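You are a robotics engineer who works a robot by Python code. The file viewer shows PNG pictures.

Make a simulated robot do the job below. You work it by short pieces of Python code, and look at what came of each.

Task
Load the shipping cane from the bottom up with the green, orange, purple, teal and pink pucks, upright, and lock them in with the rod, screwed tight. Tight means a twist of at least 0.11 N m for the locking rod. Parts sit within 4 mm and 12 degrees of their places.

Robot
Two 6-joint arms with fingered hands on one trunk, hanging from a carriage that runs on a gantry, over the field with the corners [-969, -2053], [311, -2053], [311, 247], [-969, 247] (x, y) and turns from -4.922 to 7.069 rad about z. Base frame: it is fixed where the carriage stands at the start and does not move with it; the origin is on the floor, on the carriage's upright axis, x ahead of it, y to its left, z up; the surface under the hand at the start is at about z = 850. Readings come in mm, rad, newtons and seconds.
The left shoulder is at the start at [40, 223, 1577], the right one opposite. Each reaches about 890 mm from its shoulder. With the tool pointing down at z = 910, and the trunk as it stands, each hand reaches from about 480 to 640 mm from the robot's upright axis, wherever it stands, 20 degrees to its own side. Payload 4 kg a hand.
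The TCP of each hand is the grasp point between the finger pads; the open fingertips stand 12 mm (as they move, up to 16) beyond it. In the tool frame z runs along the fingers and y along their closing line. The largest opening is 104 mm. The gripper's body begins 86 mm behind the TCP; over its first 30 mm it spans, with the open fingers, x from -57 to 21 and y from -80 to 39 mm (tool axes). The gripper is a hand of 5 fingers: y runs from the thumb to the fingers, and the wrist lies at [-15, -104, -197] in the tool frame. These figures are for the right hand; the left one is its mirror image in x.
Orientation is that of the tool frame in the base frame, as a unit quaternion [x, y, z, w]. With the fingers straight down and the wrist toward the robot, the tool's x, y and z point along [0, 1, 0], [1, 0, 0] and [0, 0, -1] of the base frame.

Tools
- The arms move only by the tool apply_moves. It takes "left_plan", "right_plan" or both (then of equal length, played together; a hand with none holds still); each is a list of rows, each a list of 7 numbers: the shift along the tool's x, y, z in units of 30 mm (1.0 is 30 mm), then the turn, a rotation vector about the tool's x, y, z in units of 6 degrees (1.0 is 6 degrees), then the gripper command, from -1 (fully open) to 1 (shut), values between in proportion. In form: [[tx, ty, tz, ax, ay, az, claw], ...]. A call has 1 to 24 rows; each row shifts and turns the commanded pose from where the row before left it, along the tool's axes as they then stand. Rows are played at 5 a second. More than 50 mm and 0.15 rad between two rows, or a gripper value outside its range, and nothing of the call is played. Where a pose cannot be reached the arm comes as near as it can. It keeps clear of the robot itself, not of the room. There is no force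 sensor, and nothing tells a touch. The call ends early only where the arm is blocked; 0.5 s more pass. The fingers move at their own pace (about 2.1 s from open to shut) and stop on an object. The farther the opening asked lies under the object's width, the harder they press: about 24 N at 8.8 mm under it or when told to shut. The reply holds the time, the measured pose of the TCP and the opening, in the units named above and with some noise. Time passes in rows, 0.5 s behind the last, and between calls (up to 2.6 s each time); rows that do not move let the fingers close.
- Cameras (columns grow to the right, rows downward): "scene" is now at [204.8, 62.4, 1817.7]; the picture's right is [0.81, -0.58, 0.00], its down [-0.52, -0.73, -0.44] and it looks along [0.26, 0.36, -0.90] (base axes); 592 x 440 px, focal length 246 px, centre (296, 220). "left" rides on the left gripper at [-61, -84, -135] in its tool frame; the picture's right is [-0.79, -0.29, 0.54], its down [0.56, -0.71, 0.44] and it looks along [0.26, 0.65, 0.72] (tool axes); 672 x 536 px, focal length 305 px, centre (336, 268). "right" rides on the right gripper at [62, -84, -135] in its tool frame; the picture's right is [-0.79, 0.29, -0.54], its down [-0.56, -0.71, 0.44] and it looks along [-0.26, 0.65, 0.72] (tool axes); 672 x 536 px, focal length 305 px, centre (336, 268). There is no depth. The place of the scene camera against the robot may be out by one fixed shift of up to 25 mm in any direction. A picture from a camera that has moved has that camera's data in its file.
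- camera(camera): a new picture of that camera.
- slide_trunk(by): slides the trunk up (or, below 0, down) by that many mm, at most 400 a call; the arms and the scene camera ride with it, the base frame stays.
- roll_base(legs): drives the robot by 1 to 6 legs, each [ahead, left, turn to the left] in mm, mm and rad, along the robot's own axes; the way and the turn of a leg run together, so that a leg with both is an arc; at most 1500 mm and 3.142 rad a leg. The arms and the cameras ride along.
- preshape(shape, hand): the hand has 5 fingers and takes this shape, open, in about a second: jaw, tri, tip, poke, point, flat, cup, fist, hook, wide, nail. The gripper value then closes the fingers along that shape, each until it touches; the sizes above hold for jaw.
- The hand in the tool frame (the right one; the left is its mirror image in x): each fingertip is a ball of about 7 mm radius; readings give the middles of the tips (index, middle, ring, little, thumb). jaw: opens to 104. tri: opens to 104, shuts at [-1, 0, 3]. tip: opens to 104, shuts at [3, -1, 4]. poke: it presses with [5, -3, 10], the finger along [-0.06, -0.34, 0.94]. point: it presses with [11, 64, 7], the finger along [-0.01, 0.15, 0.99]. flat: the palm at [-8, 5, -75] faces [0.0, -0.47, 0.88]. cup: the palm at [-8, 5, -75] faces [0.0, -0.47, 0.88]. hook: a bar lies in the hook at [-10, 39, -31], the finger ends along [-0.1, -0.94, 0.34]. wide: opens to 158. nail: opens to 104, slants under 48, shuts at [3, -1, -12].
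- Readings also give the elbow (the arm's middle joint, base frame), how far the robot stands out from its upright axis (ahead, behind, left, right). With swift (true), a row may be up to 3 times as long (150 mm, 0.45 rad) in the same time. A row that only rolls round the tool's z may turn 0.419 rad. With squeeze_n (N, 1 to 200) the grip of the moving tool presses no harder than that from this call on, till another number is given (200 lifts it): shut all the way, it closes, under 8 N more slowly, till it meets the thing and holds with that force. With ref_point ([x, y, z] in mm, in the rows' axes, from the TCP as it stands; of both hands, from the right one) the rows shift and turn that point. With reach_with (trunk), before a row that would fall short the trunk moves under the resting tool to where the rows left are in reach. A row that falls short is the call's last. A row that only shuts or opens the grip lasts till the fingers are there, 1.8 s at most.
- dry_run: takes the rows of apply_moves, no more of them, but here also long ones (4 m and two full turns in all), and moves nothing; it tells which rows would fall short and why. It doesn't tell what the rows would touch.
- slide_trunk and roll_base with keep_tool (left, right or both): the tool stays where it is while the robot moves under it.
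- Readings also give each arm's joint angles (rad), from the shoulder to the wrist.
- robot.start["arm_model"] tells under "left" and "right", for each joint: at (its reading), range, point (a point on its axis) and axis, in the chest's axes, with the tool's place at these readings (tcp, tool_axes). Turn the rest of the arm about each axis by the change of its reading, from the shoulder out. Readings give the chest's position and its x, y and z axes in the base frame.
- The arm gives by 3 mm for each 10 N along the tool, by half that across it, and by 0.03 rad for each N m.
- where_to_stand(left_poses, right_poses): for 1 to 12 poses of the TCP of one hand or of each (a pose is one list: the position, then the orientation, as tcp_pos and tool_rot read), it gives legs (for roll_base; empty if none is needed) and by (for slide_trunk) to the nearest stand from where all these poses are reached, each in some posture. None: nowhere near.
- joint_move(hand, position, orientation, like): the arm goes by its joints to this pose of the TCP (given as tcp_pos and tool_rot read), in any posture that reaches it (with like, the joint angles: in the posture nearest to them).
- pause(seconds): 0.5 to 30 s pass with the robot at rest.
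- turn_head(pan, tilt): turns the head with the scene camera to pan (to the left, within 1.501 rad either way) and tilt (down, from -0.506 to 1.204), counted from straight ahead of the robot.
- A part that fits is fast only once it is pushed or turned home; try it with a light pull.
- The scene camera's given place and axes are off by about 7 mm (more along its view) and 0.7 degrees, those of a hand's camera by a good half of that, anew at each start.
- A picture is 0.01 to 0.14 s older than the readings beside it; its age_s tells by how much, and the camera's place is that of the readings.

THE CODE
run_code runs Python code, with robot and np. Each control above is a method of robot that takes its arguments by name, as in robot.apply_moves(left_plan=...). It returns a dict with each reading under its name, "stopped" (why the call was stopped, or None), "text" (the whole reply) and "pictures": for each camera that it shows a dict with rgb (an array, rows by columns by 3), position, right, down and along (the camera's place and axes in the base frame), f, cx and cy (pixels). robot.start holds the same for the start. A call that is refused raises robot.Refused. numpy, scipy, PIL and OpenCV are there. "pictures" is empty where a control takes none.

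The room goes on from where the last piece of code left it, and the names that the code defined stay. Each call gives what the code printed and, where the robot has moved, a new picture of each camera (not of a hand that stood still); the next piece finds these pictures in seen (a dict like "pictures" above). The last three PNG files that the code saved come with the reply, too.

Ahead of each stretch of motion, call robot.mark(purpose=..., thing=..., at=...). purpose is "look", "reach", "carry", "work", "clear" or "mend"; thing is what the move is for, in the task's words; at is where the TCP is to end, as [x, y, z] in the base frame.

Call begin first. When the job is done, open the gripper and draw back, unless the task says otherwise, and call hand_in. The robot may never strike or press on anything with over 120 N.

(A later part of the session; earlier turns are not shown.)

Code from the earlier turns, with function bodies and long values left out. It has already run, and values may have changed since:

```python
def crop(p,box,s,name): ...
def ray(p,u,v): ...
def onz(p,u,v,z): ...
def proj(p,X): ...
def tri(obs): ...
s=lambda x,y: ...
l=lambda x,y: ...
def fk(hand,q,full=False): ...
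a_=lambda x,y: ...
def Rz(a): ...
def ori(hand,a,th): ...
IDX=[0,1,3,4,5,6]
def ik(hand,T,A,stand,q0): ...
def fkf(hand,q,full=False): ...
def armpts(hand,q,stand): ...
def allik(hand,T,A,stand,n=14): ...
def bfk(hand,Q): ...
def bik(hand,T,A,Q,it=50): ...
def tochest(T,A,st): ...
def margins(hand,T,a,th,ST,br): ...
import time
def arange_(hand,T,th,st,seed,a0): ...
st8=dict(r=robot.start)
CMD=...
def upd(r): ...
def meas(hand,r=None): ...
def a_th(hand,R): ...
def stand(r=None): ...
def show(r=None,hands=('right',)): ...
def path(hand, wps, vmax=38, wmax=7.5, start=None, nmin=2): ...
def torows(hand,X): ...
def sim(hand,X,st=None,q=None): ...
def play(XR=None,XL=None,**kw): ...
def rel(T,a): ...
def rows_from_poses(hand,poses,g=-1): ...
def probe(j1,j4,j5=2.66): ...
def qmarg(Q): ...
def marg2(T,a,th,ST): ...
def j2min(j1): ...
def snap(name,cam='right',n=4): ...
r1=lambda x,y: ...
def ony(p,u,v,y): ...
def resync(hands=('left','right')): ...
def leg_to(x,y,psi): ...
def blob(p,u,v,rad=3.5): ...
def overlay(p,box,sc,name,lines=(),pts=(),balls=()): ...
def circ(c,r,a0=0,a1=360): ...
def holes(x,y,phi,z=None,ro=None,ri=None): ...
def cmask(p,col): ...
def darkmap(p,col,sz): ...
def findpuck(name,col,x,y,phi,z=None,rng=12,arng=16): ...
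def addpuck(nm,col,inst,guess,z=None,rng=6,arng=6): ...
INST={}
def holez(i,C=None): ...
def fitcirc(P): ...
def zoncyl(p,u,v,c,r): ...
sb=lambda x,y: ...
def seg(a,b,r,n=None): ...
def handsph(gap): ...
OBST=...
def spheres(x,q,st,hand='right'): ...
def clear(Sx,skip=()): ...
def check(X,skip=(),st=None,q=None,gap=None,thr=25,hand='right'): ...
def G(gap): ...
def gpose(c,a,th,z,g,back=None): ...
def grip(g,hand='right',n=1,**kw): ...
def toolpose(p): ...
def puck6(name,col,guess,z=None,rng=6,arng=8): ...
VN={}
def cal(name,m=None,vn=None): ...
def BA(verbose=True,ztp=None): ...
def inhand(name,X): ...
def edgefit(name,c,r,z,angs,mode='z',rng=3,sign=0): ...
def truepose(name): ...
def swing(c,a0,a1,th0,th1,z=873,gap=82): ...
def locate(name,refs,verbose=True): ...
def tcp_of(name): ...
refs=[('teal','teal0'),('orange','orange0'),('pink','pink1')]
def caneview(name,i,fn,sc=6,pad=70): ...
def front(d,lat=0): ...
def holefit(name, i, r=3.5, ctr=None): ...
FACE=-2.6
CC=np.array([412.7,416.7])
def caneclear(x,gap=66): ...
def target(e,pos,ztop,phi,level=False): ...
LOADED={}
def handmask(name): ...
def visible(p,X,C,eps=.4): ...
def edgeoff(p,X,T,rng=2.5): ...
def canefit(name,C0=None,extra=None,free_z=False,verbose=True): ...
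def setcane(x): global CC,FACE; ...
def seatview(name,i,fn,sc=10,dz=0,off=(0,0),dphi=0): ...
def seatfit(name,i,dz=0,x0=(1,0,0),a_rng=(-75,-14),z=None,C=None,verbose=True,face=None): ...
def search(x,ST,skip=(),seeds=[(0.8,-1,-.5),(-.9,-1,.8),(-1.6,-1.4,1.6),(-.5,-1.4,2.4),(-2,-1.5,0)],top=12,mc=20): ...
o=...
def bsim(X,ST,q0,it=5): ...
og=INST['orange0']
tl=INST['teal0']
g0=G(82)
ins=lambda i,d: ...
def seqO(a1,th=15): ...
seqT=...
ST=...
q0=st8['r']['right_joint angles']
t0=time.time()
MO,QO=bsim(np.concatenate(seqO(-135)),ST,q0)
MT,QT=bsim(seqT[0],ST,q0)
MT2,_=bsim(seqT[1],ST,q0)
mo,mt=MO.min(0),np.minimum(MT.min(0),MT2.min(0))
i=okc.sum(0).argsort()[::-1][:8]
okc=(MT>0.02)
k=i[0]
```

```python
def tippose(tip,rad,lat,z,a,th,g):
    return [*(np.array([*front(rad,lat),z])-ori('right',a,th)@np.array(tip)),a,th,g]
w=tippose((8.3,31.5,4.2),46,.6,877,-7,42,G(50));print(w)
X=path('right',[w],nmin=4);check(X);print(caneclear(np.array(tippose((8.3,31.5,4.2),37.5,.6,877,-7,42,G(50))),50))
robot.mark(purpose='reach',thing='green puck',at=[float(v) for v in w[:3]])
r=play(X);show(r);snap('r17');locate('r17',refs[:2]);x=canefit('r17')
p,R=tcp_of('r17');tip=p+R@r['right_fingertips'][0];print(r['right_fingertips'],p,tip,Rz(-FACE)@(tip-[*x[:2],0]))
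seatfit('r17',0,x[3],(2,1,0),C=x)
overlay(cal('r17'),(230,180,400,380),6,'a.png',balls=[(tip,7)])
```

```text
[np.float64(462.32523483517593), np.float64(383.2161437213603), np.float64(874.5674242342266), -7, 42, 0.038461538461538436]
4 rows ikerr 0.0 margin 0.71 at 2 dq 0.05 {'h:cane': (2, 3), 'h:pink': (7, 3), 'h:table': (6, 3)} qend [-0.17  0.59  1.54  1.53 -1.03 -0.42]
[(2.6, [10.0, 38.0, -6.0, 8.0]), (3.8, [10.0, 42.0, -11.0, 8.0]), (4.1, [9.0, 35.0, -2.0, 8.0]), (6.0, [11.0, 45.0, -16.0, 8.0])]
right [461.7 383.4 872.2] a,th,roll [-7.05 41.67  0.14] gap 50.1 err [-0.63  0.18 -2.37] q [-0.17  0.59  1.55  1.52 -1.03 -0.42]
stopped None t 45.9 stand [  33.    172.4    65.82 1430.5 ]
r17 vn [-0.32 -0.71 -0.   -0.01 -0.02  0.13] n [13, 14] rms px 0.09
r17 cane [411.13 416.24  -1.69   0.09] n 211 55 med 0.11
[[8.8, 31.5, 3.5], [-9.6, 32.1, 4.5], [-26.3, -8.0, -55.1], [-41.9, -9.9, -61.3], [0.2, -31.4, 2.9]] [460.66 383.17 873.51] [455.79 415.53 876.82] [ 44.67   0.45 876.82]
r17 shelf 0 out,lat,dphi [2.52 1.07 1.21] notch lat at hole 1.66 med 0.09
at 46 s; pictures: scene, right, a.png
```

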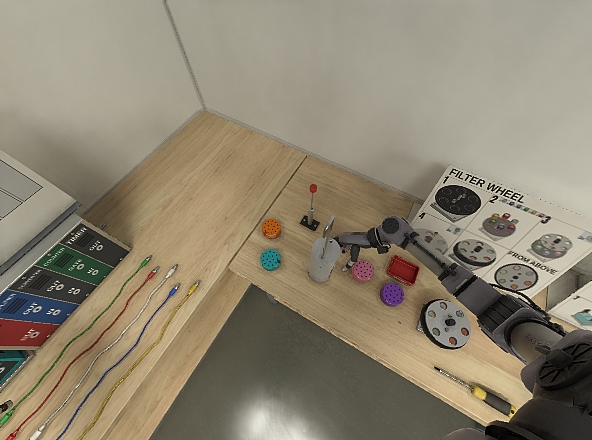

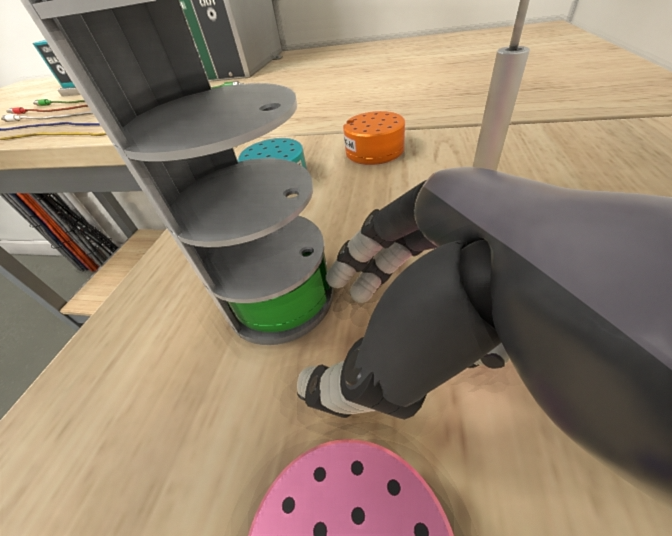

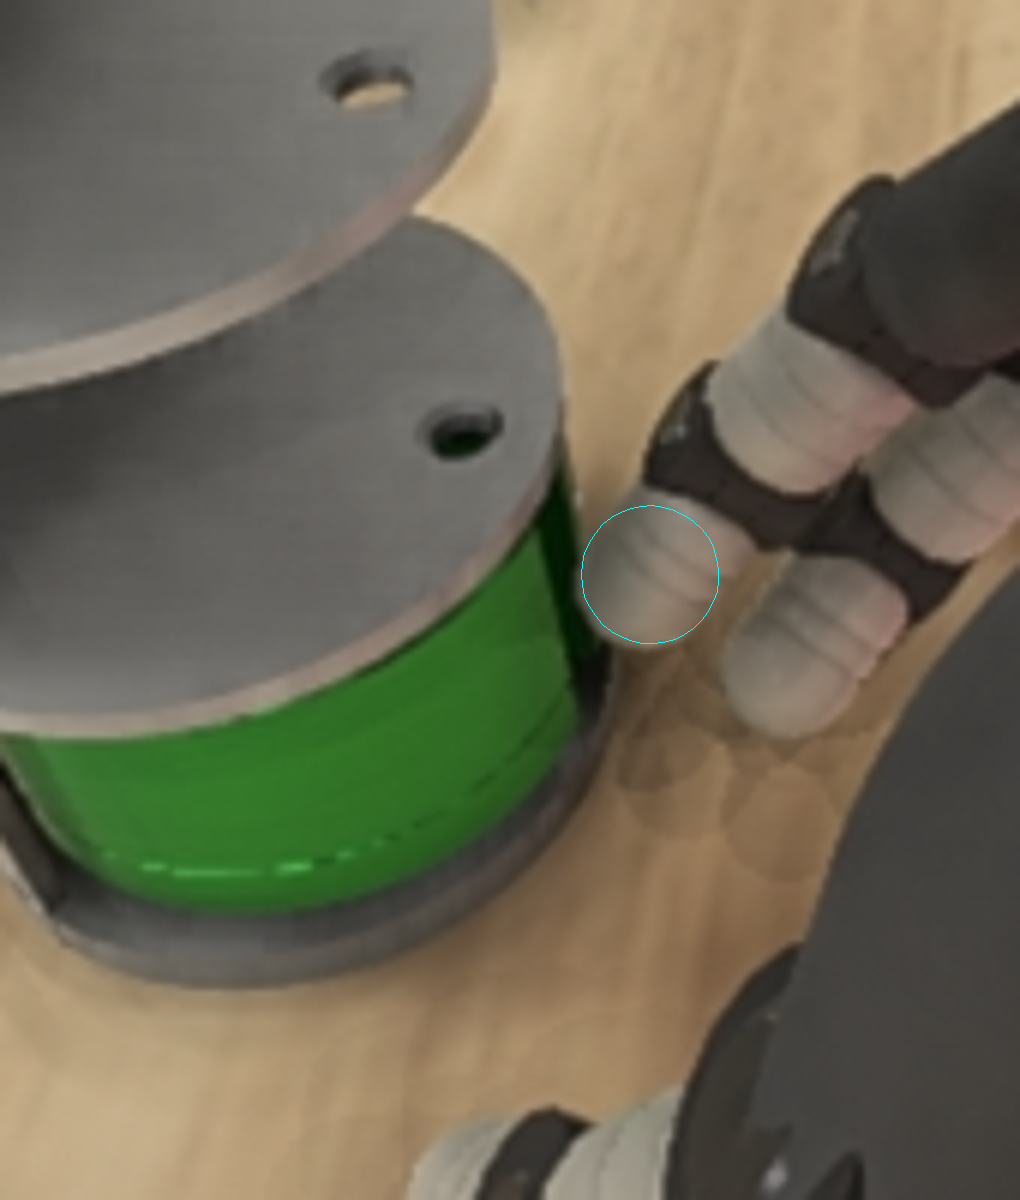

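```python
def cur(): 
    p,R,g=CMD['right'];a,th,_=a_th('right',R);return np.array([*p,a,th,g])
w0=cur();dv=Rz(FACE)@[-7.1,-.3,0]
X=np.array([w0+[*(dv*k),0,0,0] for k in (.6,1)])
robot.mark(purpose='work',thing='green puck',at=[float(v) for v in X[-1][:3]])
r=play(X);show(r);snap('r18');locate('r18',refs[:2]);x=canefit('r18')
p,R=tcp_of('r18');tip=p+R@r['right_fingertips'][0];print(r['right_fingertips'],p,tip,Rz(-FACE)@(tip-[*x[:2],0]))
overlay(cal('r18'),(230,180,400,380),6,'a.png',balls=[(tip,7)],lines=[circ([*x[:2],holez(0)+.8+x[3]],33,-110,0)])
print(edgefit('r18',x[:2],33,holez(0)+.8+x[3],[-90,-75,-60,-45,-30],'r',rng=2.5),edgefit('r17',CC,33,holez(0)+.8+.09,[-90,-75,-60,-45,-30],'r',rng=3))
```

```text
right [454.1 383.5 873.2] a,th,roll [-7.05 41.67  0.14] gap 49.3 err [-1.12  0.4  -1.37] q [-0.18  0.58  1.57  1.51 -1.02 -0.41]
stopped None t 46.7 stand [  33.1   172.3    65.82 1430.5 ]
r18 vn [-0.52  0.41 -0.62 -0.07  0.01 -0.01] n [12, 14] rms px 0.1
r18 cane [411.09 416.13  -1.57  -0.  ] n 192 51 med 0.11
[[7.9, 31.9, 3.4], [-9.6, 32.1, 4.5], [-26.3, -8.0, -55.1], [-41.9, -9.9, -61.3], [-0.4, -32.7, 2.6]] [454.16 383.42 873.74] [450.09 416.08 876.55] [ 38.99   0.96 876.55]
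[31.9  32.   32.2  32.15 32.6 ] [31.85 32.45 33.2  33.75 34.65]
at 47 s; pictures: scene, right, a.png
```

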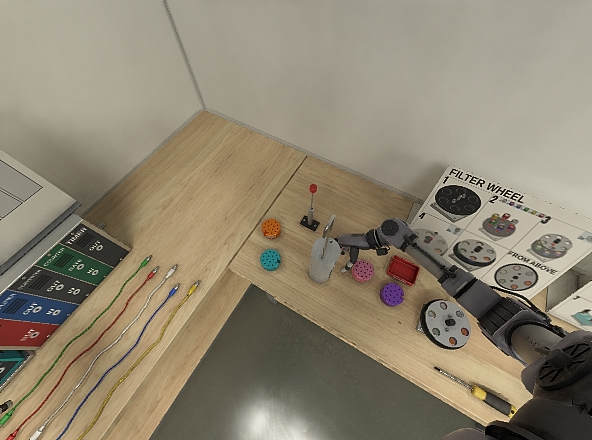

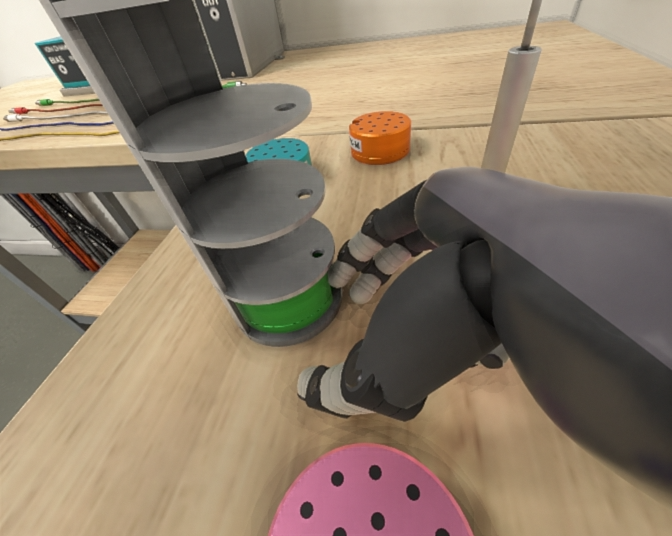

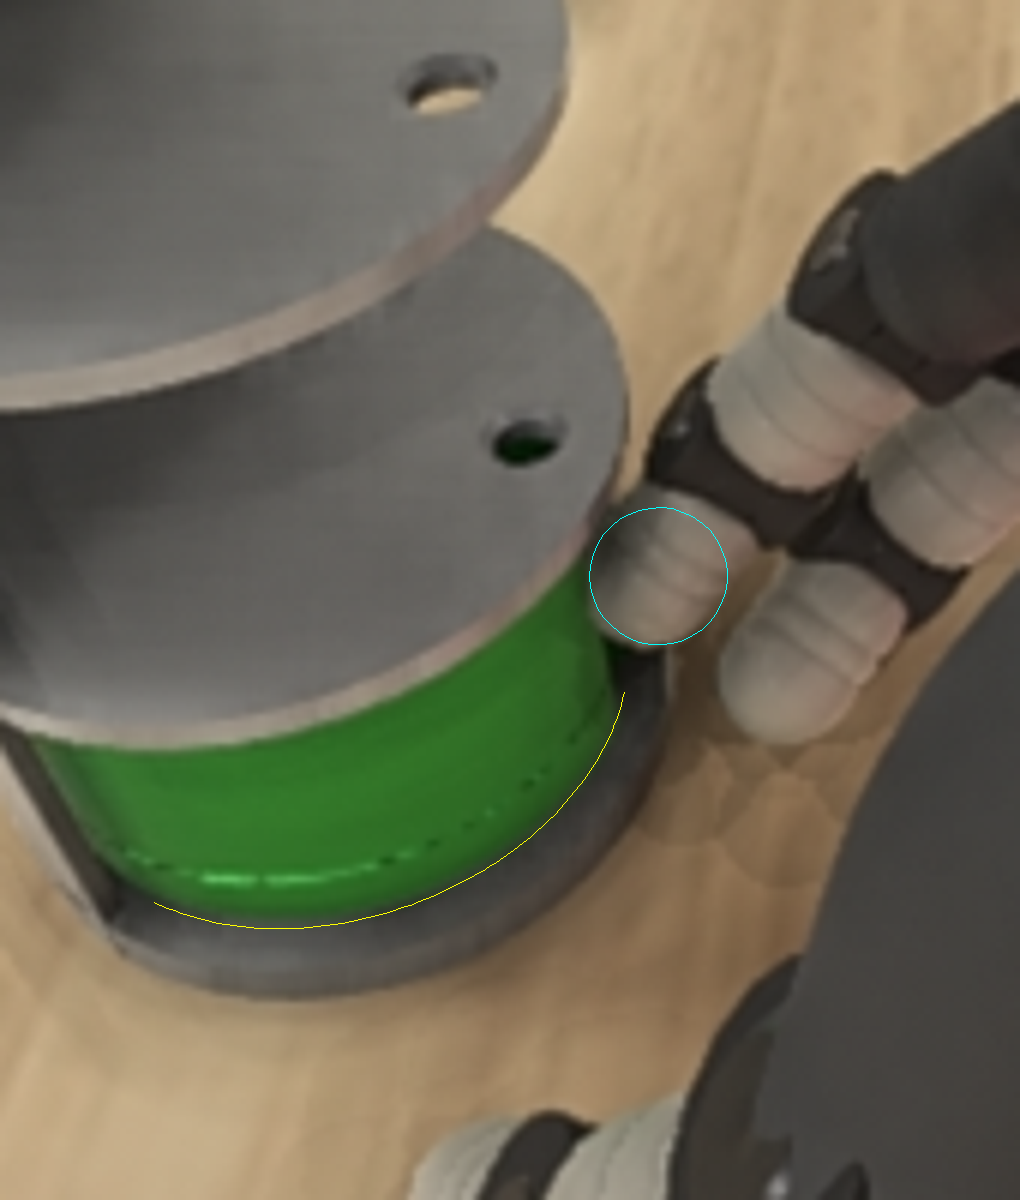

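```python
setcane(canefit('r18'))
def ride(x,s0,s1):
    d=s1[2]-s0[2];p=Rz(d)@(np.array(x[:3])-[s0[0],s0[1],s0[3]])+[s1[0],s1[1],s1[3]];return np.array([*p,x[3]+d,*x[4:]])
def ridecheck(x,q,s0,s1,skip=(),gap=None,puck=False):
    lg=None;best={};d=np.radians(s1[2]-s0[2]);v=Rz(-np.degrees(d)/2)@np.array([s1[0]-s0[0],s1[1]-s0[1],0])/np.sinc(d/2/np.pi)
    for k in np.linspace(0,1,15):
        pp=Rz(np.degrees(d*k)/2)@v*k*np.sinc(d*k/2/np.pi);s_=(s0[0]+pp[0],s0[1]+pp[1],s0[2]+np.degrees(d*k),s0[3]+(s1[3]-s0[3])*k)
        xx=ride(x,s0,s_);H,A_=spheres(np.r_[xx,gap] if gap else xx,q,s_)
        if puck: H=np.r_[H,[[*(xx[:3]-[0,0,5]),36]]]
        for n,v_ in clear(np.r_[H,A_],skip).items(): best[n]=min(best.get(n,999),round(v_))
    return {k:v for k,v in best.items() if v<40}
w0=cur();P1=[392,262,945,-38,25,g0]
XA=path('right',[w0+[22,-2,8,0,0,0],[478,365,925,-12,38,g0],P1]);qA=check(XA)
s0=stand()
for s1 in [(-90,245,72,1430),(-110,245,76,1430),(-70,245,78,1430),(-130,245,70,1430),(-60,245,84,1430)]:
    x1=ride(P1,s0,s1);print(s1,x1,ridecheck(P1,qA,s0,s1))
    XB=path('right',[[315,545,940,-85,18,g0],[452,632,915,-133,15,g0],gpose(og,-135,15,873,g0)],start=x1);check(XB,st=s1,q=qA)
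```

```text
r18 cane [411.09 416.13  -1.57  -0.  ] n 192 51 med 0.11
8 rows ikerr 0.0 margin 0.19 at 7 dq 0.42 {'h:cane': (9, 0), 'h:pink': (7, 0), 'h:table': (9, 0)} qend [-0.96  0.49  2.28  0.21 -0.51  0.77]
(-90, 245, 72, 1430) [257.16 372.82 944.5  -31.82  25.    -0.58] {'cane': 17}
17 rows ikerr 0.0 margin -0.06 at 7 dq 0.23 {'h:orange': (0, 16), 'h:table': (9, 16)} qend [ 0.51  0.01  0.75 -0.68 -1.41  2.29]
(-110, 245, 76, 1430) [227.39 396.73 944.5  -27.82  25.    -0.58] {'cane': 15}
17 rows ikerr 0.0 margin 0.09 at 8 dq 0.23 {'h:orange': (0, 16), 'h:table': (9, 16)} qend [ 0.47  0.11  0.81 -0.59 -1.43  2.28]
(-70, 245, 78, 1430) [261.89 408.41 944.5  -25.82  25.    -0.58] {'cane': -2}
18 rows ikerr 0.0 margin -0.03 at 8 dq 0.2 {'h:orange': (0, 17), 'h:table': (9, 17)} qend [ 0.38  0.07  0.96 -0.6  -1.52  2.29]
(-130, 245, 70, 1430) [221.4  360.63 944.5  -33.82  25.    -0.58] {'cane': 33}
17 rows ikerr 0.0 margin 0.04 at 7 dq 0.26 {'h:orange': (0, 16), 'h:table': (9, 16)} qend [ 0.63  0.04  0.53 -0.68 -1.3   2.3 ]
(-60, 245, 84, 1430) [252.99 442.21 944.5  -19.82  25.    -0.58] {'cane': -13, 'hook': 39}
18 rows ikerr 0.0 margin 0.03 at 8 dq 0.19 {'h:orange': (0, 17), 'h:table': (9, 17)} qend [ 0.27  0.16  1.11 -0.5  -1.6   2.32]
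at 47 s; pictures: none, as the robot has not moved
```

```python
s1=(-110,245,76,s0[3])
P1=[388,238,950,-45,20,g0]
XA=path('right',[w0+[22,-2,8,0,0,0],[478,360,925,-14,36,g0],P1]);qA=check(XA)
print(ride(P1,s0,s1),ridecheck(P1,qA,s0,s1))
XB=path('right',[[305,540,940,-82,17,g0],[452,632,915,-133,15,g0],gpose(og,-135,15,873,g0)],start=ride(P1,s0,s1));check(XB,st=s1,q=qA)
t=robot.dry_run(right_plan=torows('right',XA))['text'];print(t[:200])
if t.startswith('every'):
    robot.mark(purpose='reach',thing='orange puck',at=[460.,637.,873.])
    r=play(XA);show(r)
    sA=stand();c0=cur()
    r=upd(robot.roll_base(legs=[leg_to(*s1[:3])]));x1=ride(c0,sA,stand());CMD['right']=[x1[:3],ori('right',*x1[3:5]),x1[5]];resync(['left']);show(r)
    snap('r19');print(truepose('r19')[0],x1)
```

```text
9 rows ikerr 0.0 margin 0.13 at 8 dq 0.4 {'h:cane': (9, 0), 'h:pink': (7, 0), 'h:table': (9, 0)} qend [-1.02  0.36  2.31 -0.04 -0.57  0.88]
[227.7  372.4  950.   -34.82  20.    -0.58] {'cane': 37}
16 rows ikerr 0.0 margin 0.07 at 6 dq 0.22 {'h:orange': (0, 15), 'h:table': (9, 15)} qend [ 0.47  0.11  0.81 -0.59 -1.43  2.28]
every row is in reach
right fingertips at the last pose, as now bent (base frame): [[404.0, 266.0, 947.0], [416.0, 254.0, 941.0], [413.0, 202.0, 991.0], [423.0, 187.0, 992.0], [363.0, 214.0, 945.0]]
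right [388.8 237.  948.2] a,th,roll [-44.76  20.08   0.08] gap 82.2 err [ 0.8 -1.  -1.8] q [-1.02  0.35  2.31 -0.04 -0.56  0.87]
stopped None t 49.0 stand [  33.2   172.4    65.82 1430.5 ]
right [229.1 370.6 948. ] a,th,roll [-34.86  20.06   0.1 ] gap 82.2 err [ 0.82 -0.2  -1.8 ] q [-1.02  0.35  2.31 -0.04 -0.56  0.88]
stopped None t 50.6 stand [-109.4   243.7    75.97 1430.3 ]
[228.82 370.38 947.82] [228.28 370.8  949.8  -34.85  20.    -0.58]
at 51 s; pictures: scene, right, left
```

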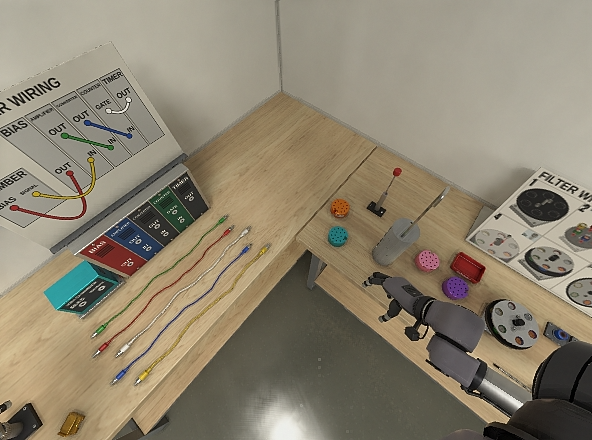

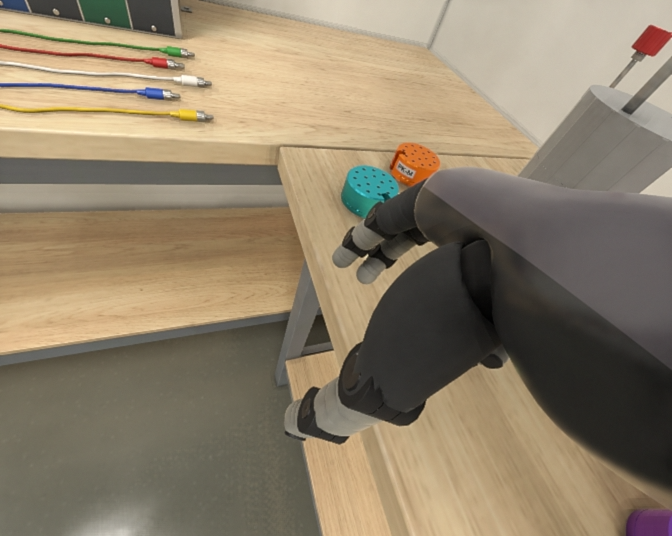

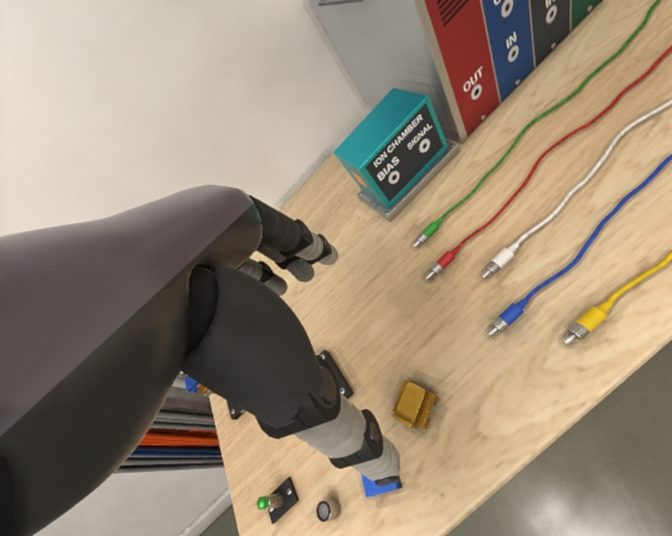

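```python
XB=path('right',[[305,540,942,-82,17,g0],[452,632,916,-133,15,g0],gpose(og,-135,15,874,g0,1)]);check(XB)
t=robot.dry_run(right_plan=torows('right',XB))['text'];print(t[:200])
if t.startswith('every'):
    r=play(XB);show(r);snap('r20');locate('r20',[('orange','orange0')]);print(tcp_of('r20')[0],np.array(a_th('right',tcp_of('r20')[1])),cur())
```

```text
16 rows ikerr 0.0 margin 0.06 at 6 dq 0.22 {'h:orange': (1, 15), 'h:table': (10, 15)} qend [ 0.47  0.11  0.81 -0.59 -1.43  2.28]
every row is in reach
right fingertips at the last pose, as now bent (base frame): [[500.0, 611.0, 871.0], [487.0, 597.0, 866.0], [427.0, 614.0, 919.0], [412.0, 604.0, 921.0], [425.0, 672.0, 870.0]]
right [457.  637.8 872.9] a,th,roll [-134.91   15.13   -0.19] gap 82.2 err [-1.85  1.46 -1.1 ] q [ 0.47  0.1   0.81 -0.59 -1.43  2.28]
stopped None t 54.3 stand [-109.7   243.8    75.98 1430.3 ]
r20 vn [-0.13 -1.12  1.25 -0.01  0.01  0.1 ] n [12] rms px 0.04
[456.55 636.19 873.55] [-135.08   15.18   -0.11] [ 458.85  636.34  874.   -135.     15.     -0.58]
at 54 s; pictures: scene, right
```

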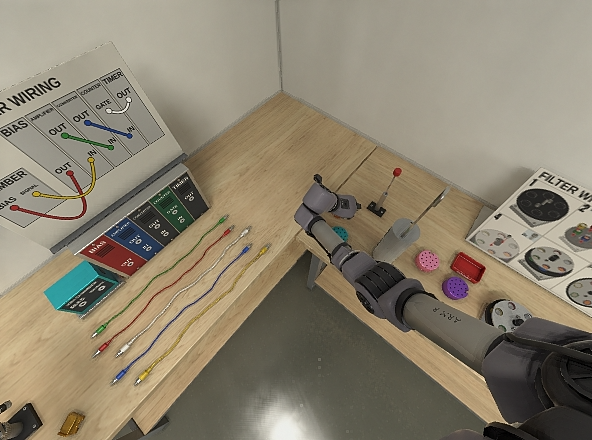

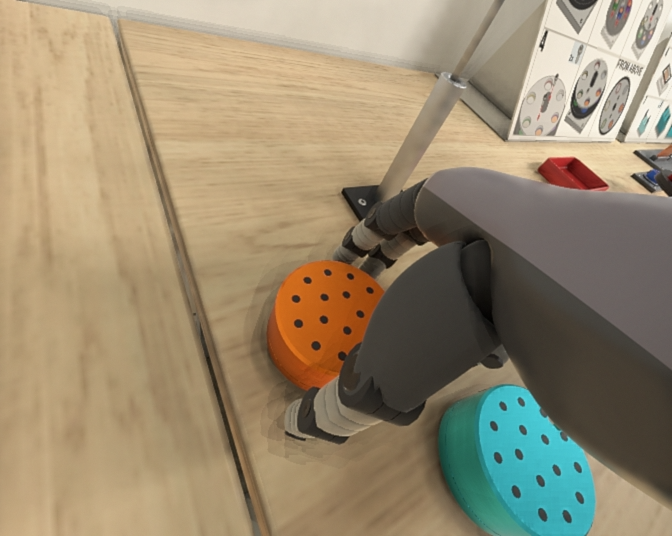

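```python
r=grip(G(54));show(r);print(r['right_fingertips']);snap('r21');print(puck6('r21','orange',og))
g=G(54);del OBST['orange'];pu=INST['purple0']
ST=np.array([(x,y,p,z) for x in range(0,161,40) for y in (50,90,130,170) for p in range(56,81,6) for z in (1430,)],float)
for a1,th1 in ((-50,15),(-30,15),(-70,15)):
    seq=np.concatenate([path('right',[[490,350,925,5,15,g],[515,400,873,25,15,g]],start=[400,270,940,-35,15,g]),path('right',[[515,400,874,-35,46,g]],start=[515,400,873,25,15,g]),path('right',[ins(1,76),ins(1,0)],start=[515,400,874,-35,46,g]),
      path('right',[[470,230,935,a1+10,20,g],[*pu[:2],873,a1,th1,g]],start=ins(1,76)),path('right',[[490,290,935,a1+40,th1,g],[515,400,873,a1+70,th1,g]],start=[*pu[:2],873,a1,th1,g]),path('right',[ins(2,76),ins(2,0)],start=[515,400,874,-10,46,g])])
    M,QQ=bsim(seq,ST,qA);m=M.min(0)
    for i in np.argsort(-m)[:4]: print(a1,ST[i],m[i].round(2),M[:,i].argmin())
```

```text
right [456.8 637.8 872.9] a,th,roll [-135.02   15.13   -0.2 ] gap 56.4 err [-2.05  1.46 -1.1 ] q [ 0.47  0.1   0.81 -0.59 -1.43  2.28]
stopped None t 55.8 stand [-109.6   243.9    75.98 1430.3 ]
[[8.2, 36.9, 3.9], [-9.7, 36.9, 4.0], [-26.3, -7.0, -60.3], [-42.0, -9.6, -65.7], [-0.3, -38.4, 2.7]]
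(array([456.5 , 639.29, 884.47, 170.57,  -0.01,   0.03]), 12, np.float64(0.04))
-50 [   0.   50.   68. 1430.] 0.37 0
-50 [   0.   90.   62. 1430.] 0.34 0
-50 [   0.  130.   56. 1430.] 0.33 0
-50 [   0.   50.   74. 1430.] 0.32 35
-30 [  80.  130.   68. 1430.] 0.17 35
-30 [  80.   90.   74. 1430.] 0.17 34
-30 [  80.   50.   80. 1430.] 0.16 34
-30 [  40.  130.   68. 1430.] 0.15 34
-70 [   0.   50.   68. 1430.] 0.34 40
-70 [   0.   50.   74. 1430.] 0.34 0
-70 [   0.   90.   62. 1430.] 0.33 40
-70 [   0.  130.   56. 1430.] 0.33 0
at 56 s; pictures: scene, right
```

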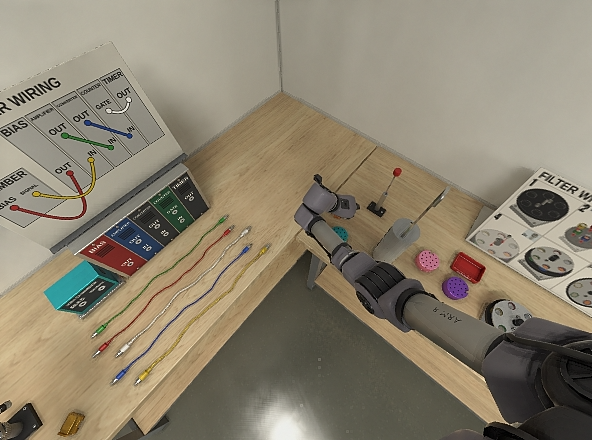

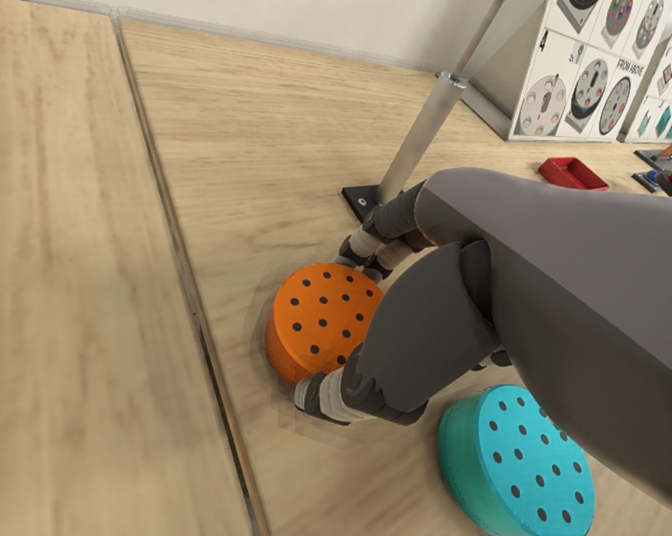

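```python
def roll(s1):
    sA=stand();c0=cur();p0,_=meas('right')
    r=upd(robot.roll_base(legs=[leg_to(*s1[:3])]));x1=ride(c0,sA,stand());CMD['right']=[x1[:3],ori('right',*x1[3:5]),x1[5]];resync(['left']);show(r);return r
P2=[276,405,945,-45,15,g]
XA=path('right',[[452,632,900,-132,15,g],[400,600,935,-118,15,g],[300,525,945,-80,15,g],P2]);qA=check(XA,gap=66)
s2=stand();s3=(0,90,64,s2[3]);x1=ride(P2,s2,s3);print(x1,ridecheck(P2,qA,s2,s3,gap=66,puck=True))
XB=path('right',[[490,310,935,-15,15,g],[515,392,900,19,15,g],[517,400,874,25,15,g]],start=x1);check(XB,st=s3,q=qA,gap=66)
t=robot.dry_run(right_plan=torows('right',XA))['text'];print(t[:200])
if t.startswith('every'):
    robot.mark(purpose='carry',thing='orange puck',at=[517.,400.,874.])
    r=play(XA);show(r);roll(s3)
    XB=path('right',[[490,310,935,-15,15,g],[515,392,900,19,15,g],[517,400,874.3,25,15,g]]);check(XB,gap=66)
    t=robot.dry_run(right_plan=torows('right',XB))['text'];print(t[:200])
    if t.startswith('every'):
        r=play(XB);show(r);snap('r22');locate('r22',[('teal','teal0'),('pink','pink1')]);print(tcp_of('r22')[0]);e=puck6('r22','orange',[515,399,-29.5]);print(e)
```

```text
15 rows ikerr 0.0 margin 0.05 at 7 dq 0.24 {'h:table': (24, 0)} qend [-0.85  0.35  2.26 -0.16 -0.78  1.05]
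[410.65 167.53 945.   -56.98  15.    -0.04] {'cane': 13, 'wheel': 18, 'purple': 21}
13 rows ikerr 0.0 margin 0.26 at 0 dq 0.21 {'h:table': (10, 12)} qend [ 0.43  0.35  1.05  1.01 -1.41 -1.06]
every row is in reach
right fingertips at the last pose, as now bent (base frame): [[296.0, 438.0, 941.0], [309.0, 425.0, 937.0], [301.0, 371.0, 995.0], [311.0, 357.0, 996.0], [250.0, 379.0, 940.0]]
right [276.  404.7 943.1] a,th,roll [-44.84  15.02   0.27] gap 59.3 err [-0.  -0.3 -1.9] q [-0.85  0.35  2.25 -0.16 -0.77  1.05]
stopped None t 59.3 stand [-109.7   244.     75.99 1430.3 ]
right [410.6 163.9 943.2] a,th,roll [-57.15  15.07   0.3 ] gap 58.4 err [-1.58 -1.74 -1.8 ] q [-0.85  0.35  2.25 -0.16 -0.77  1.05]
stopped None t 61.1 stand [   1.2    89.6    63.81 1430.3 ]
13 rows ikerr 0.0 margin 0.26 at 0 dq 0.2 {'h:table': (10, 12)} qend [ 0.43  0.35  1.05  1.   -1.41 -1.05]
every row is in reach
right fingertips at the last pose, as now bent (base frame): [[491.0, 429.0, 872.0], [508.0, 436.0, 867.0], [557.0, 414.0, 930.0], [573.0, 418.0, 930.0], [532.0, 364.0, 870.0]]
right [515.6 399.6 873.2] a,th,roll [25.02 14.67  0.2 ] gap 59.0 err [-1.4 -0.4 -1.1] q [ 0.42  0.35  1.06  1.   -1.41 -1.05]
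stopped None t 64.3 stand [   1.3   89.3   63.8 1430.3]
r22 vn [0.51 0.16 0.84 0.02 0.01 0.  ] n [14, 10] rms px 0.1
[515.38 399.29 874.08]
(array([513.13, 396.91, 883.93, -30.57,   0.05,   0.1 ]), 12, np.float64(0.04))
at 64 s; pictures: scene, right, left
```

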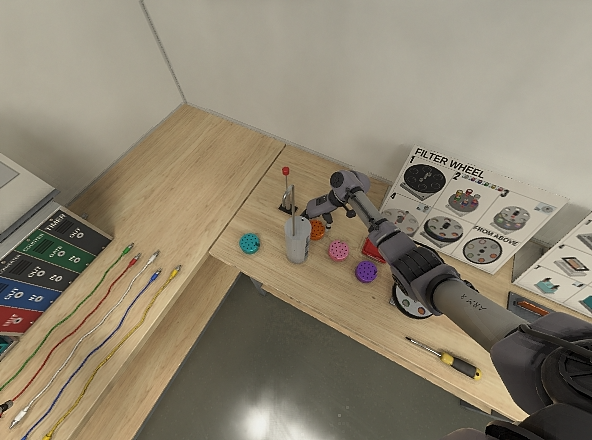

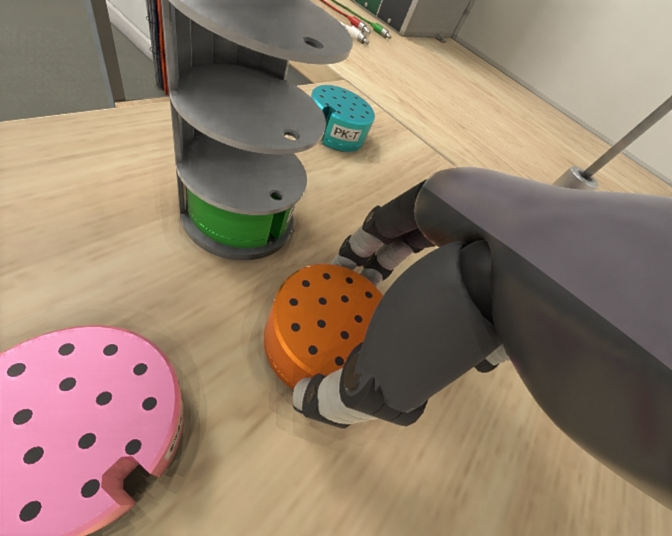

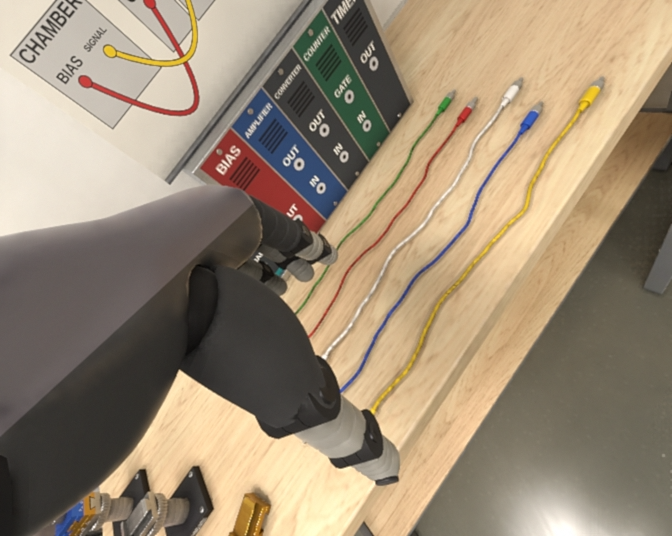

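```python
print(canefit('r22'));seatfit('r22',0,0,(0,1,0))
def swing(c,a1,th1,z=875,gap=82,back=4,off=(0,0,0)):
    w0=cur();a0,th0=w0[3:5]
    W=[np.array(gpose(c,a0+(a1-a0)*k,th0+(th1-th0)*k,z+dz,G(gap),b))+[*off,0,0,0] for k,dz,b in ((.25,3,5),(.75,3,6),(1,0,back))]
    w0[5]=G(gap);return path('right',W,start=w0,wmax=8)
e=e[0];c=e[:2];OBST['orange']=(*c,33,850,884)
X=swing(c,e[3]-5,45,874.5,off=(1.4,.6,.5));check(X)
robot.mark(purpose='reach',thing='orange puck',at=[float(v) for v in X[-1][:3]])
r=grip(G(82));r=play(X);show(r);snap('r23');rf=[('teal','teal0'),('pink','pink1')];locate('r23',rf);print(tcp_of('r23')[0],np.array(a_th('right',tcp_of('r23')[1])),puck6('r23','orange',[*c,e[3]]))
r=grip(G(54));show(r);print(r['right_fingertips']);snap('r24');locate('r24',rf);e=puck6('r24','orange',[*c,e[3]])[0];print(tcp_of('r24')[0],np.array(a_th('right',tcp_of('r24')[1])),e)
```

```text
r22 cane [410.87 416.34  -1.03   0.01] n 209 47 med 0.19
[410.87 416.34  -1.03   0.01]
r22 shelf 0 out,lat,dphi [-0.39  1.11  2.27] notch lat at hole 2.21 med 0.1
11 rows ikerr 0.0 margin 0.56 at 0 dq 0.11 {'h:pink': (9, 10), 'h:orange': (3, 10), 'h:table': (4, 10)} qend [ 0.06  0.46  1.34  1.31 -0.78 -0.09]
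right [516.4 395.7 874.6] a,th,roll [-35.43  45.05   0.32] gap 83.2 err [-1.38  0.52 -0.4 ] q [ 0.06  0.46  1.34  1.32 -0.78 -0.1 ]
stopped None t 68.8 stand [   1.4   89.4   63.8 1430.3]
r23 vn [-0.82  0.34  0.04 -0.06  0.01  0.01] n [13] rms px 0.08
[517.94 394.68 875.16] [-35.55  45.03   0.31] (array([513.69, 396.58, 884.08, -30.29,  -0.11,  -0.01]), 13, np.float64(0.04))
right [516.3 395.4 874.4] a,th,roll [-35.46  44.87   0.11] gap 60.8 err [-1.48  0.22 -0.6 ] q [ 0.06  0.46  1.34  1.31 -0.78 -0.1 ]
stopped None t 69.9 stand [   1.3    89.3    63.79 1430.3 ]
[[8.8, 37.9, 4.3], [-10.1, 36.3, 4.1], [-26.1, -6.2, -58.0], [-42.3, -9.7, -64.6], [0.4, -37.8, 2.8]]
r24 vn [-1.    0.28  0.17 -0.05  0.01 -0.02] n [13] rms px 0.08
[517.74 394.6  874.89] [-35.52  44.99   0.3 ] [513.84 396.91 884.01 -30.34  -0.01  -0.04]
at 70 s; pictures: scene, right
```

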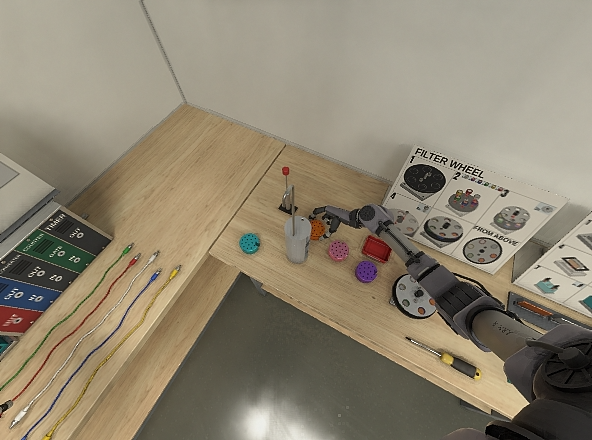

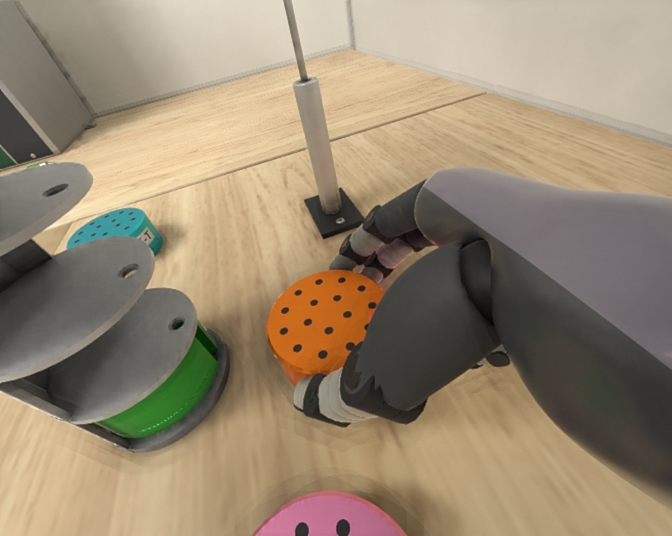

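```python
def measure(name,col,i,rf,guess):
    snap(name);locate(name,rf);x=canefit(name);e,n,rms=puck6(name,col,guess,z=holez(i)+34.7)
    rel_=Rz(-x[2])@(e[:3]-[x[0],x[1],holez(i)+x[3]+33.2]);print('puck',e,n,rms,'rel out,lat,up',rel_,'dphi',round(e[3]-x[2],2),'tcp',tcp_of(name)[0],np.array(a_th('right',tcp_of(name)[1])));return e,x
w=target(e,front(76),holez(1)+33.2+1.5,FACE);w0=cur()
X=path('right',[[w0[0]-3,w0[1]+2,895,-29,w0[4],w0[5]],w]);check(X,skip=['orange'],gap=66)
robot.mark(purpose='carry',thing='orange puck',at=[float(v) for v in target(e,front(0),holez(1)+33.2,FACE)[:3]])
r=play(X);show(r);e,x=measure('r25','orange',1,[('teal','teal0')],[*front(76),FACE])
seatfit('r25',0,x[3],(0,1,0),C=x,face=x[2])
```

```text
6 rows ikerr 0.0 margin 0.6 at 0 dq 0.12 {'h:pink': (20, 0), 'h:table': (13, 0)} qend [ 0.33  0.45  1.15  1.38 -1.29 -0.42]
right [490.5 414.5 921.2] a,th,roll [-6.76 45.04  0.43] gap 58.7 err [-0.84  0.06 -0.07] q [ 0.32  0.45  1.15  1.39 -1.28 -0.42]
stopped None t 71.6 stand [   1.4    89.2    63.79 1430.3 ]
r25 vn [-0.6  -0.61 -0.06  0.07 -0.1   0.02] n [12] rms px 0.08
r25 cane [410.58 416.72  -0.57  -0.71] n 204 46 med 0.19
puck [485.4  413.97 929.28  -1.29   0.57   3.65] 11 0.04 rel out,lat,up [74.84 -2.01  1.2 ] dphi -0.72 tcp [489.06 414.74 920.1 ] [-6.96 45.11  0.49]
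r25 shelf 0 out,lat,dphi [-0.01  0.95  0.72] notch lat at hole 1.3 med 0.08
at 72 s; pictures: scene, right
```

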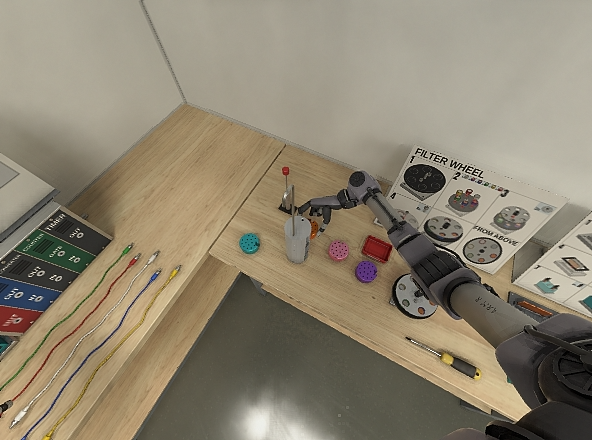

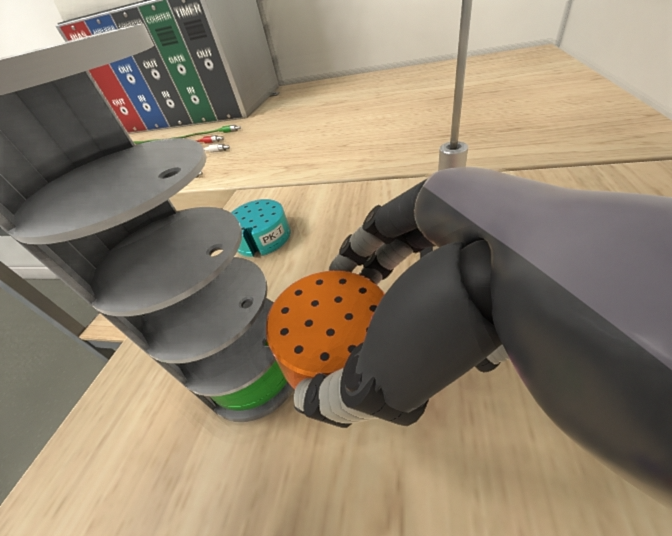

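```python
FACE=-1.3
def insert_rows(name,e,x,i,keep=0.4,dend=0.,up=1.4):
    p,R=tcp_of(name);CMD['right']=[p,R,CMD['right'][2]]
    e2=e.copy();e2[5]-=keep*np.sign(e2[5])*(abs(e2[5])>keep)
    fr=lambda d:x[:2]+(Rz(FACE)@[d,0,0])[:2];z=holez(i)+x[3]+33.2
    ds=[(73.5,up),(64,up),(48,up),(31,up),(16,up),(7,up),(2+dend,up-.2),(dend,.3)]
    return np.array([target(e2,fr(d),z+u,FACE,True) for d,u in ds])
snap('r26');VN['r26']=VN['r25'];print(puck6('r26','orange',[*e[:2],e[3]],z=e[2]))
X=insert_rows('r25',e,x,1,keep=.5);print(X);print(caneclear(X[-1]))
r=play(X);show(r);snap('r27');x2=canefit('r27');p,R=tcp_of('r27');p0,R0=tcp_of('r25');pk=p+R@R0.T@(e[:3]-p0);print('puck rel',Rz(-FACE)@(pk-[*x2[:2],holez(1)+x2[3]+33.2]),np.array(a_th('right',R)),r['right_fingertips'])
```

```text
(array([485.4 , 413.98, 929.28,  -1.28,   0.54,   3.66]), 12, np.float64(0.04))
[[488.21 415.68 920.51  -6.98  41.92  -0.04]
 [478.71 415.89 920.51  -6.98  41.92  -0.04]
 [462.72 416.26 920.51  -6.98  41.92  -0.04]
 [445.72 416.64 920.51  -6.98  41.92  -0.04]
 [430.73 416.98 920.51  -6.98  41.92  -0.04]
 [421.73 417.19 920.51  -6.98  41.92  -0.04]
 [416.73 417.3  920.31  -6.98  41.92  -0.04]
 [414.73 417.35 919.41  -6.98  41.92  -0.04]]
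[(-0.2, [0.0, -44.0, -10.0, 8.0]), (1.2, [0.0, -46.0, -16.0, 8.0]), (1.4, [10.0, 43.0, -2.0, 8.0]), (1.4, [0.0, -48.0, -22.0, 11.0])]
right [416.  415.5 920.8] a,th,roll [-6.86 41.81 -0.04] gap 59.2 err [ 1.27 -1.85  1.39] q [ 0.13  0.34  1.5   1.19 -1.23 -0.23]
stopped None t 73.7 stand [   1.5   89.4   63.8 1430.3]
r27 cane [409.31 414.44   4.91   0.54] n 73 16 med 0.1
puck rel [2.78 0.5  0.44] [-7.03 41.92 -0.02] [[8.8, 37.8, 3.8], [-10.1, 36.3, 4.1], [-27.3, -5.4, -65.3], [-43.2, -7.5, -71.8], [0.4, -37.8, 2.8]]
at 74 s; pictures: scene, right
```

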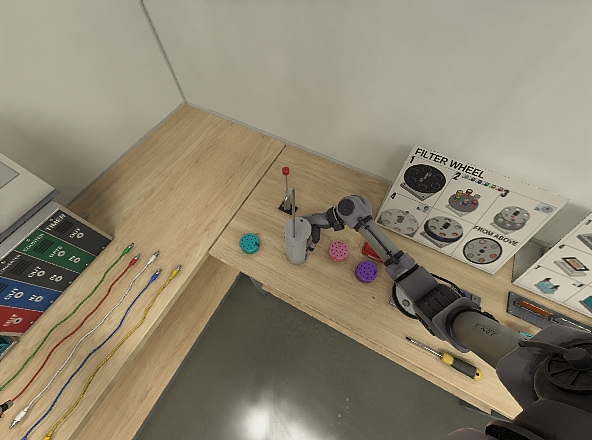

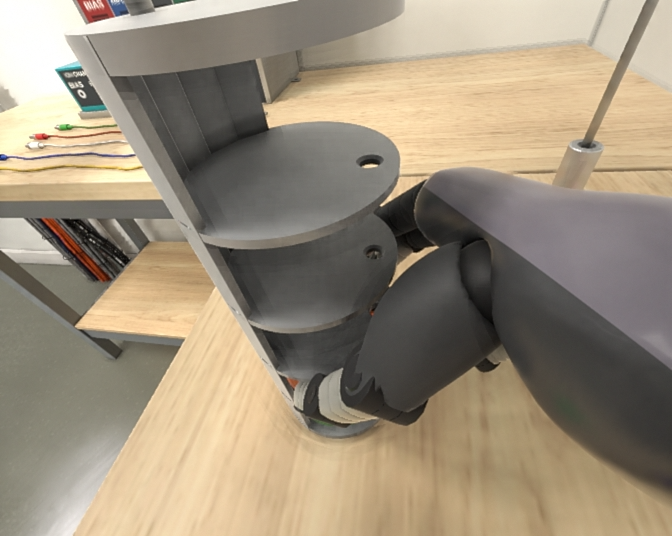

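```python
setcane([409.5,414.8,1.8]);LOADED[1]='orange'
TIP78=(9.8,45.5,3.6)
def prepush(i,gap=78,tip=TIP78,rad=47):
    w0=cur();w0[5]=G(gap);w=np.array(tippose(tip,rad,0,holez(i)+19,w0[3],w0[4],G(gap)))
    m=w0+[*(Rz(FACE)@[34,-3,0])[:2],0,0,0,0]
    return path('right',[m,w],start=w0,vmax=30)
X=prepush(1);check(X,skip=['orange']);print([caneclear(x,78)[0][0] for x in X]);print(X)
```

```text
5 rows ikerr 0.0 margin 0.48 at 0 dq 0.07 {'h:cane': (-1, 0), 'h:pink': (18, 4)} qend [ 0.1   0.49  1.43  1.38 -1.2  -0.34]
[5.4, 13.6, 12.0, 11.2, 11.4]
[[424.72 417.23 919.41  -6.98  41.92  -0.5 ]
 [447.14 415.75 919.41  -6.98  41.92  -0.5 ]
 [458.35 395.39 915.71  -6.98  41.92  -0.5 ]
 [460.4  377.39 912.18  -6.98  41.92  -0.5 ]
 [460.58 369.94 910.72  -6.98  41.92  -0.5 ]]
at 74 s; pictures: none, as the robot has not moved
```

```python
def pushinfo(name,i,rf):
    snap(name);locate(name,rf);x=canefit(name);p,R=tcp_of(name);tip=p+R@st8['r']['right_fingertips'][0];t=Rz(-x[2])@(tip-[*x[:2],0]);print('tip',t,st8['r']['right_fingertips'][0])
    ss=[seatfit(name,k,x[3],(2 if k==i else 0,0,0),C=x,face=x[2]) for k in range(i+1)];return x,t,ss
robot.mark(purpose='reach',thing='orange puck',at=[float(v) for v in X[-1][:3]])
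r=grip(G(78));r=play(X);show(r);x,t,ss=pushinfo('r28',1,[('pink','pink1'),('teal','teal0')])
setcane(x);seatview('r28',1,'a.png',dz=x[3],off=(Rz(FACE)@[*ss[1][:2],0])[:2],dphi=ss[1][2])
```

```text
right [462.7 368.4 910. ] a,th,roll [-6.77 41.76 -0.25] gap 79.3 err [ 2.12 -1.54 -0.72] q [ 0.1   0.49  1.43  1.37 -1.21 -0.33]
stopped None t 76.6 stand [   1.4   89.4   63.8 1430.3]
r28 vn [-1.06 -0.34  0.02  0.02 -0.    0.08] n [7] rms px 0.26
r28 cane [407.8  415.3    2.52  -0.09] n 226 55 med 0.13
tip [ 49.15  -1.01 913.75] [10.1, 46.2, 4.4]
r28 shelf 0 out,lat,dphi [0.28 1.24 1.79] notch lat at hole 2.11 med 0.08
r28 shelf 1 out,lat,dphi [ 2.73  0.82 -2.62] notch lat at hole -0.45 med 0.07
at 77 s; pictures: scene, right, a.png
```

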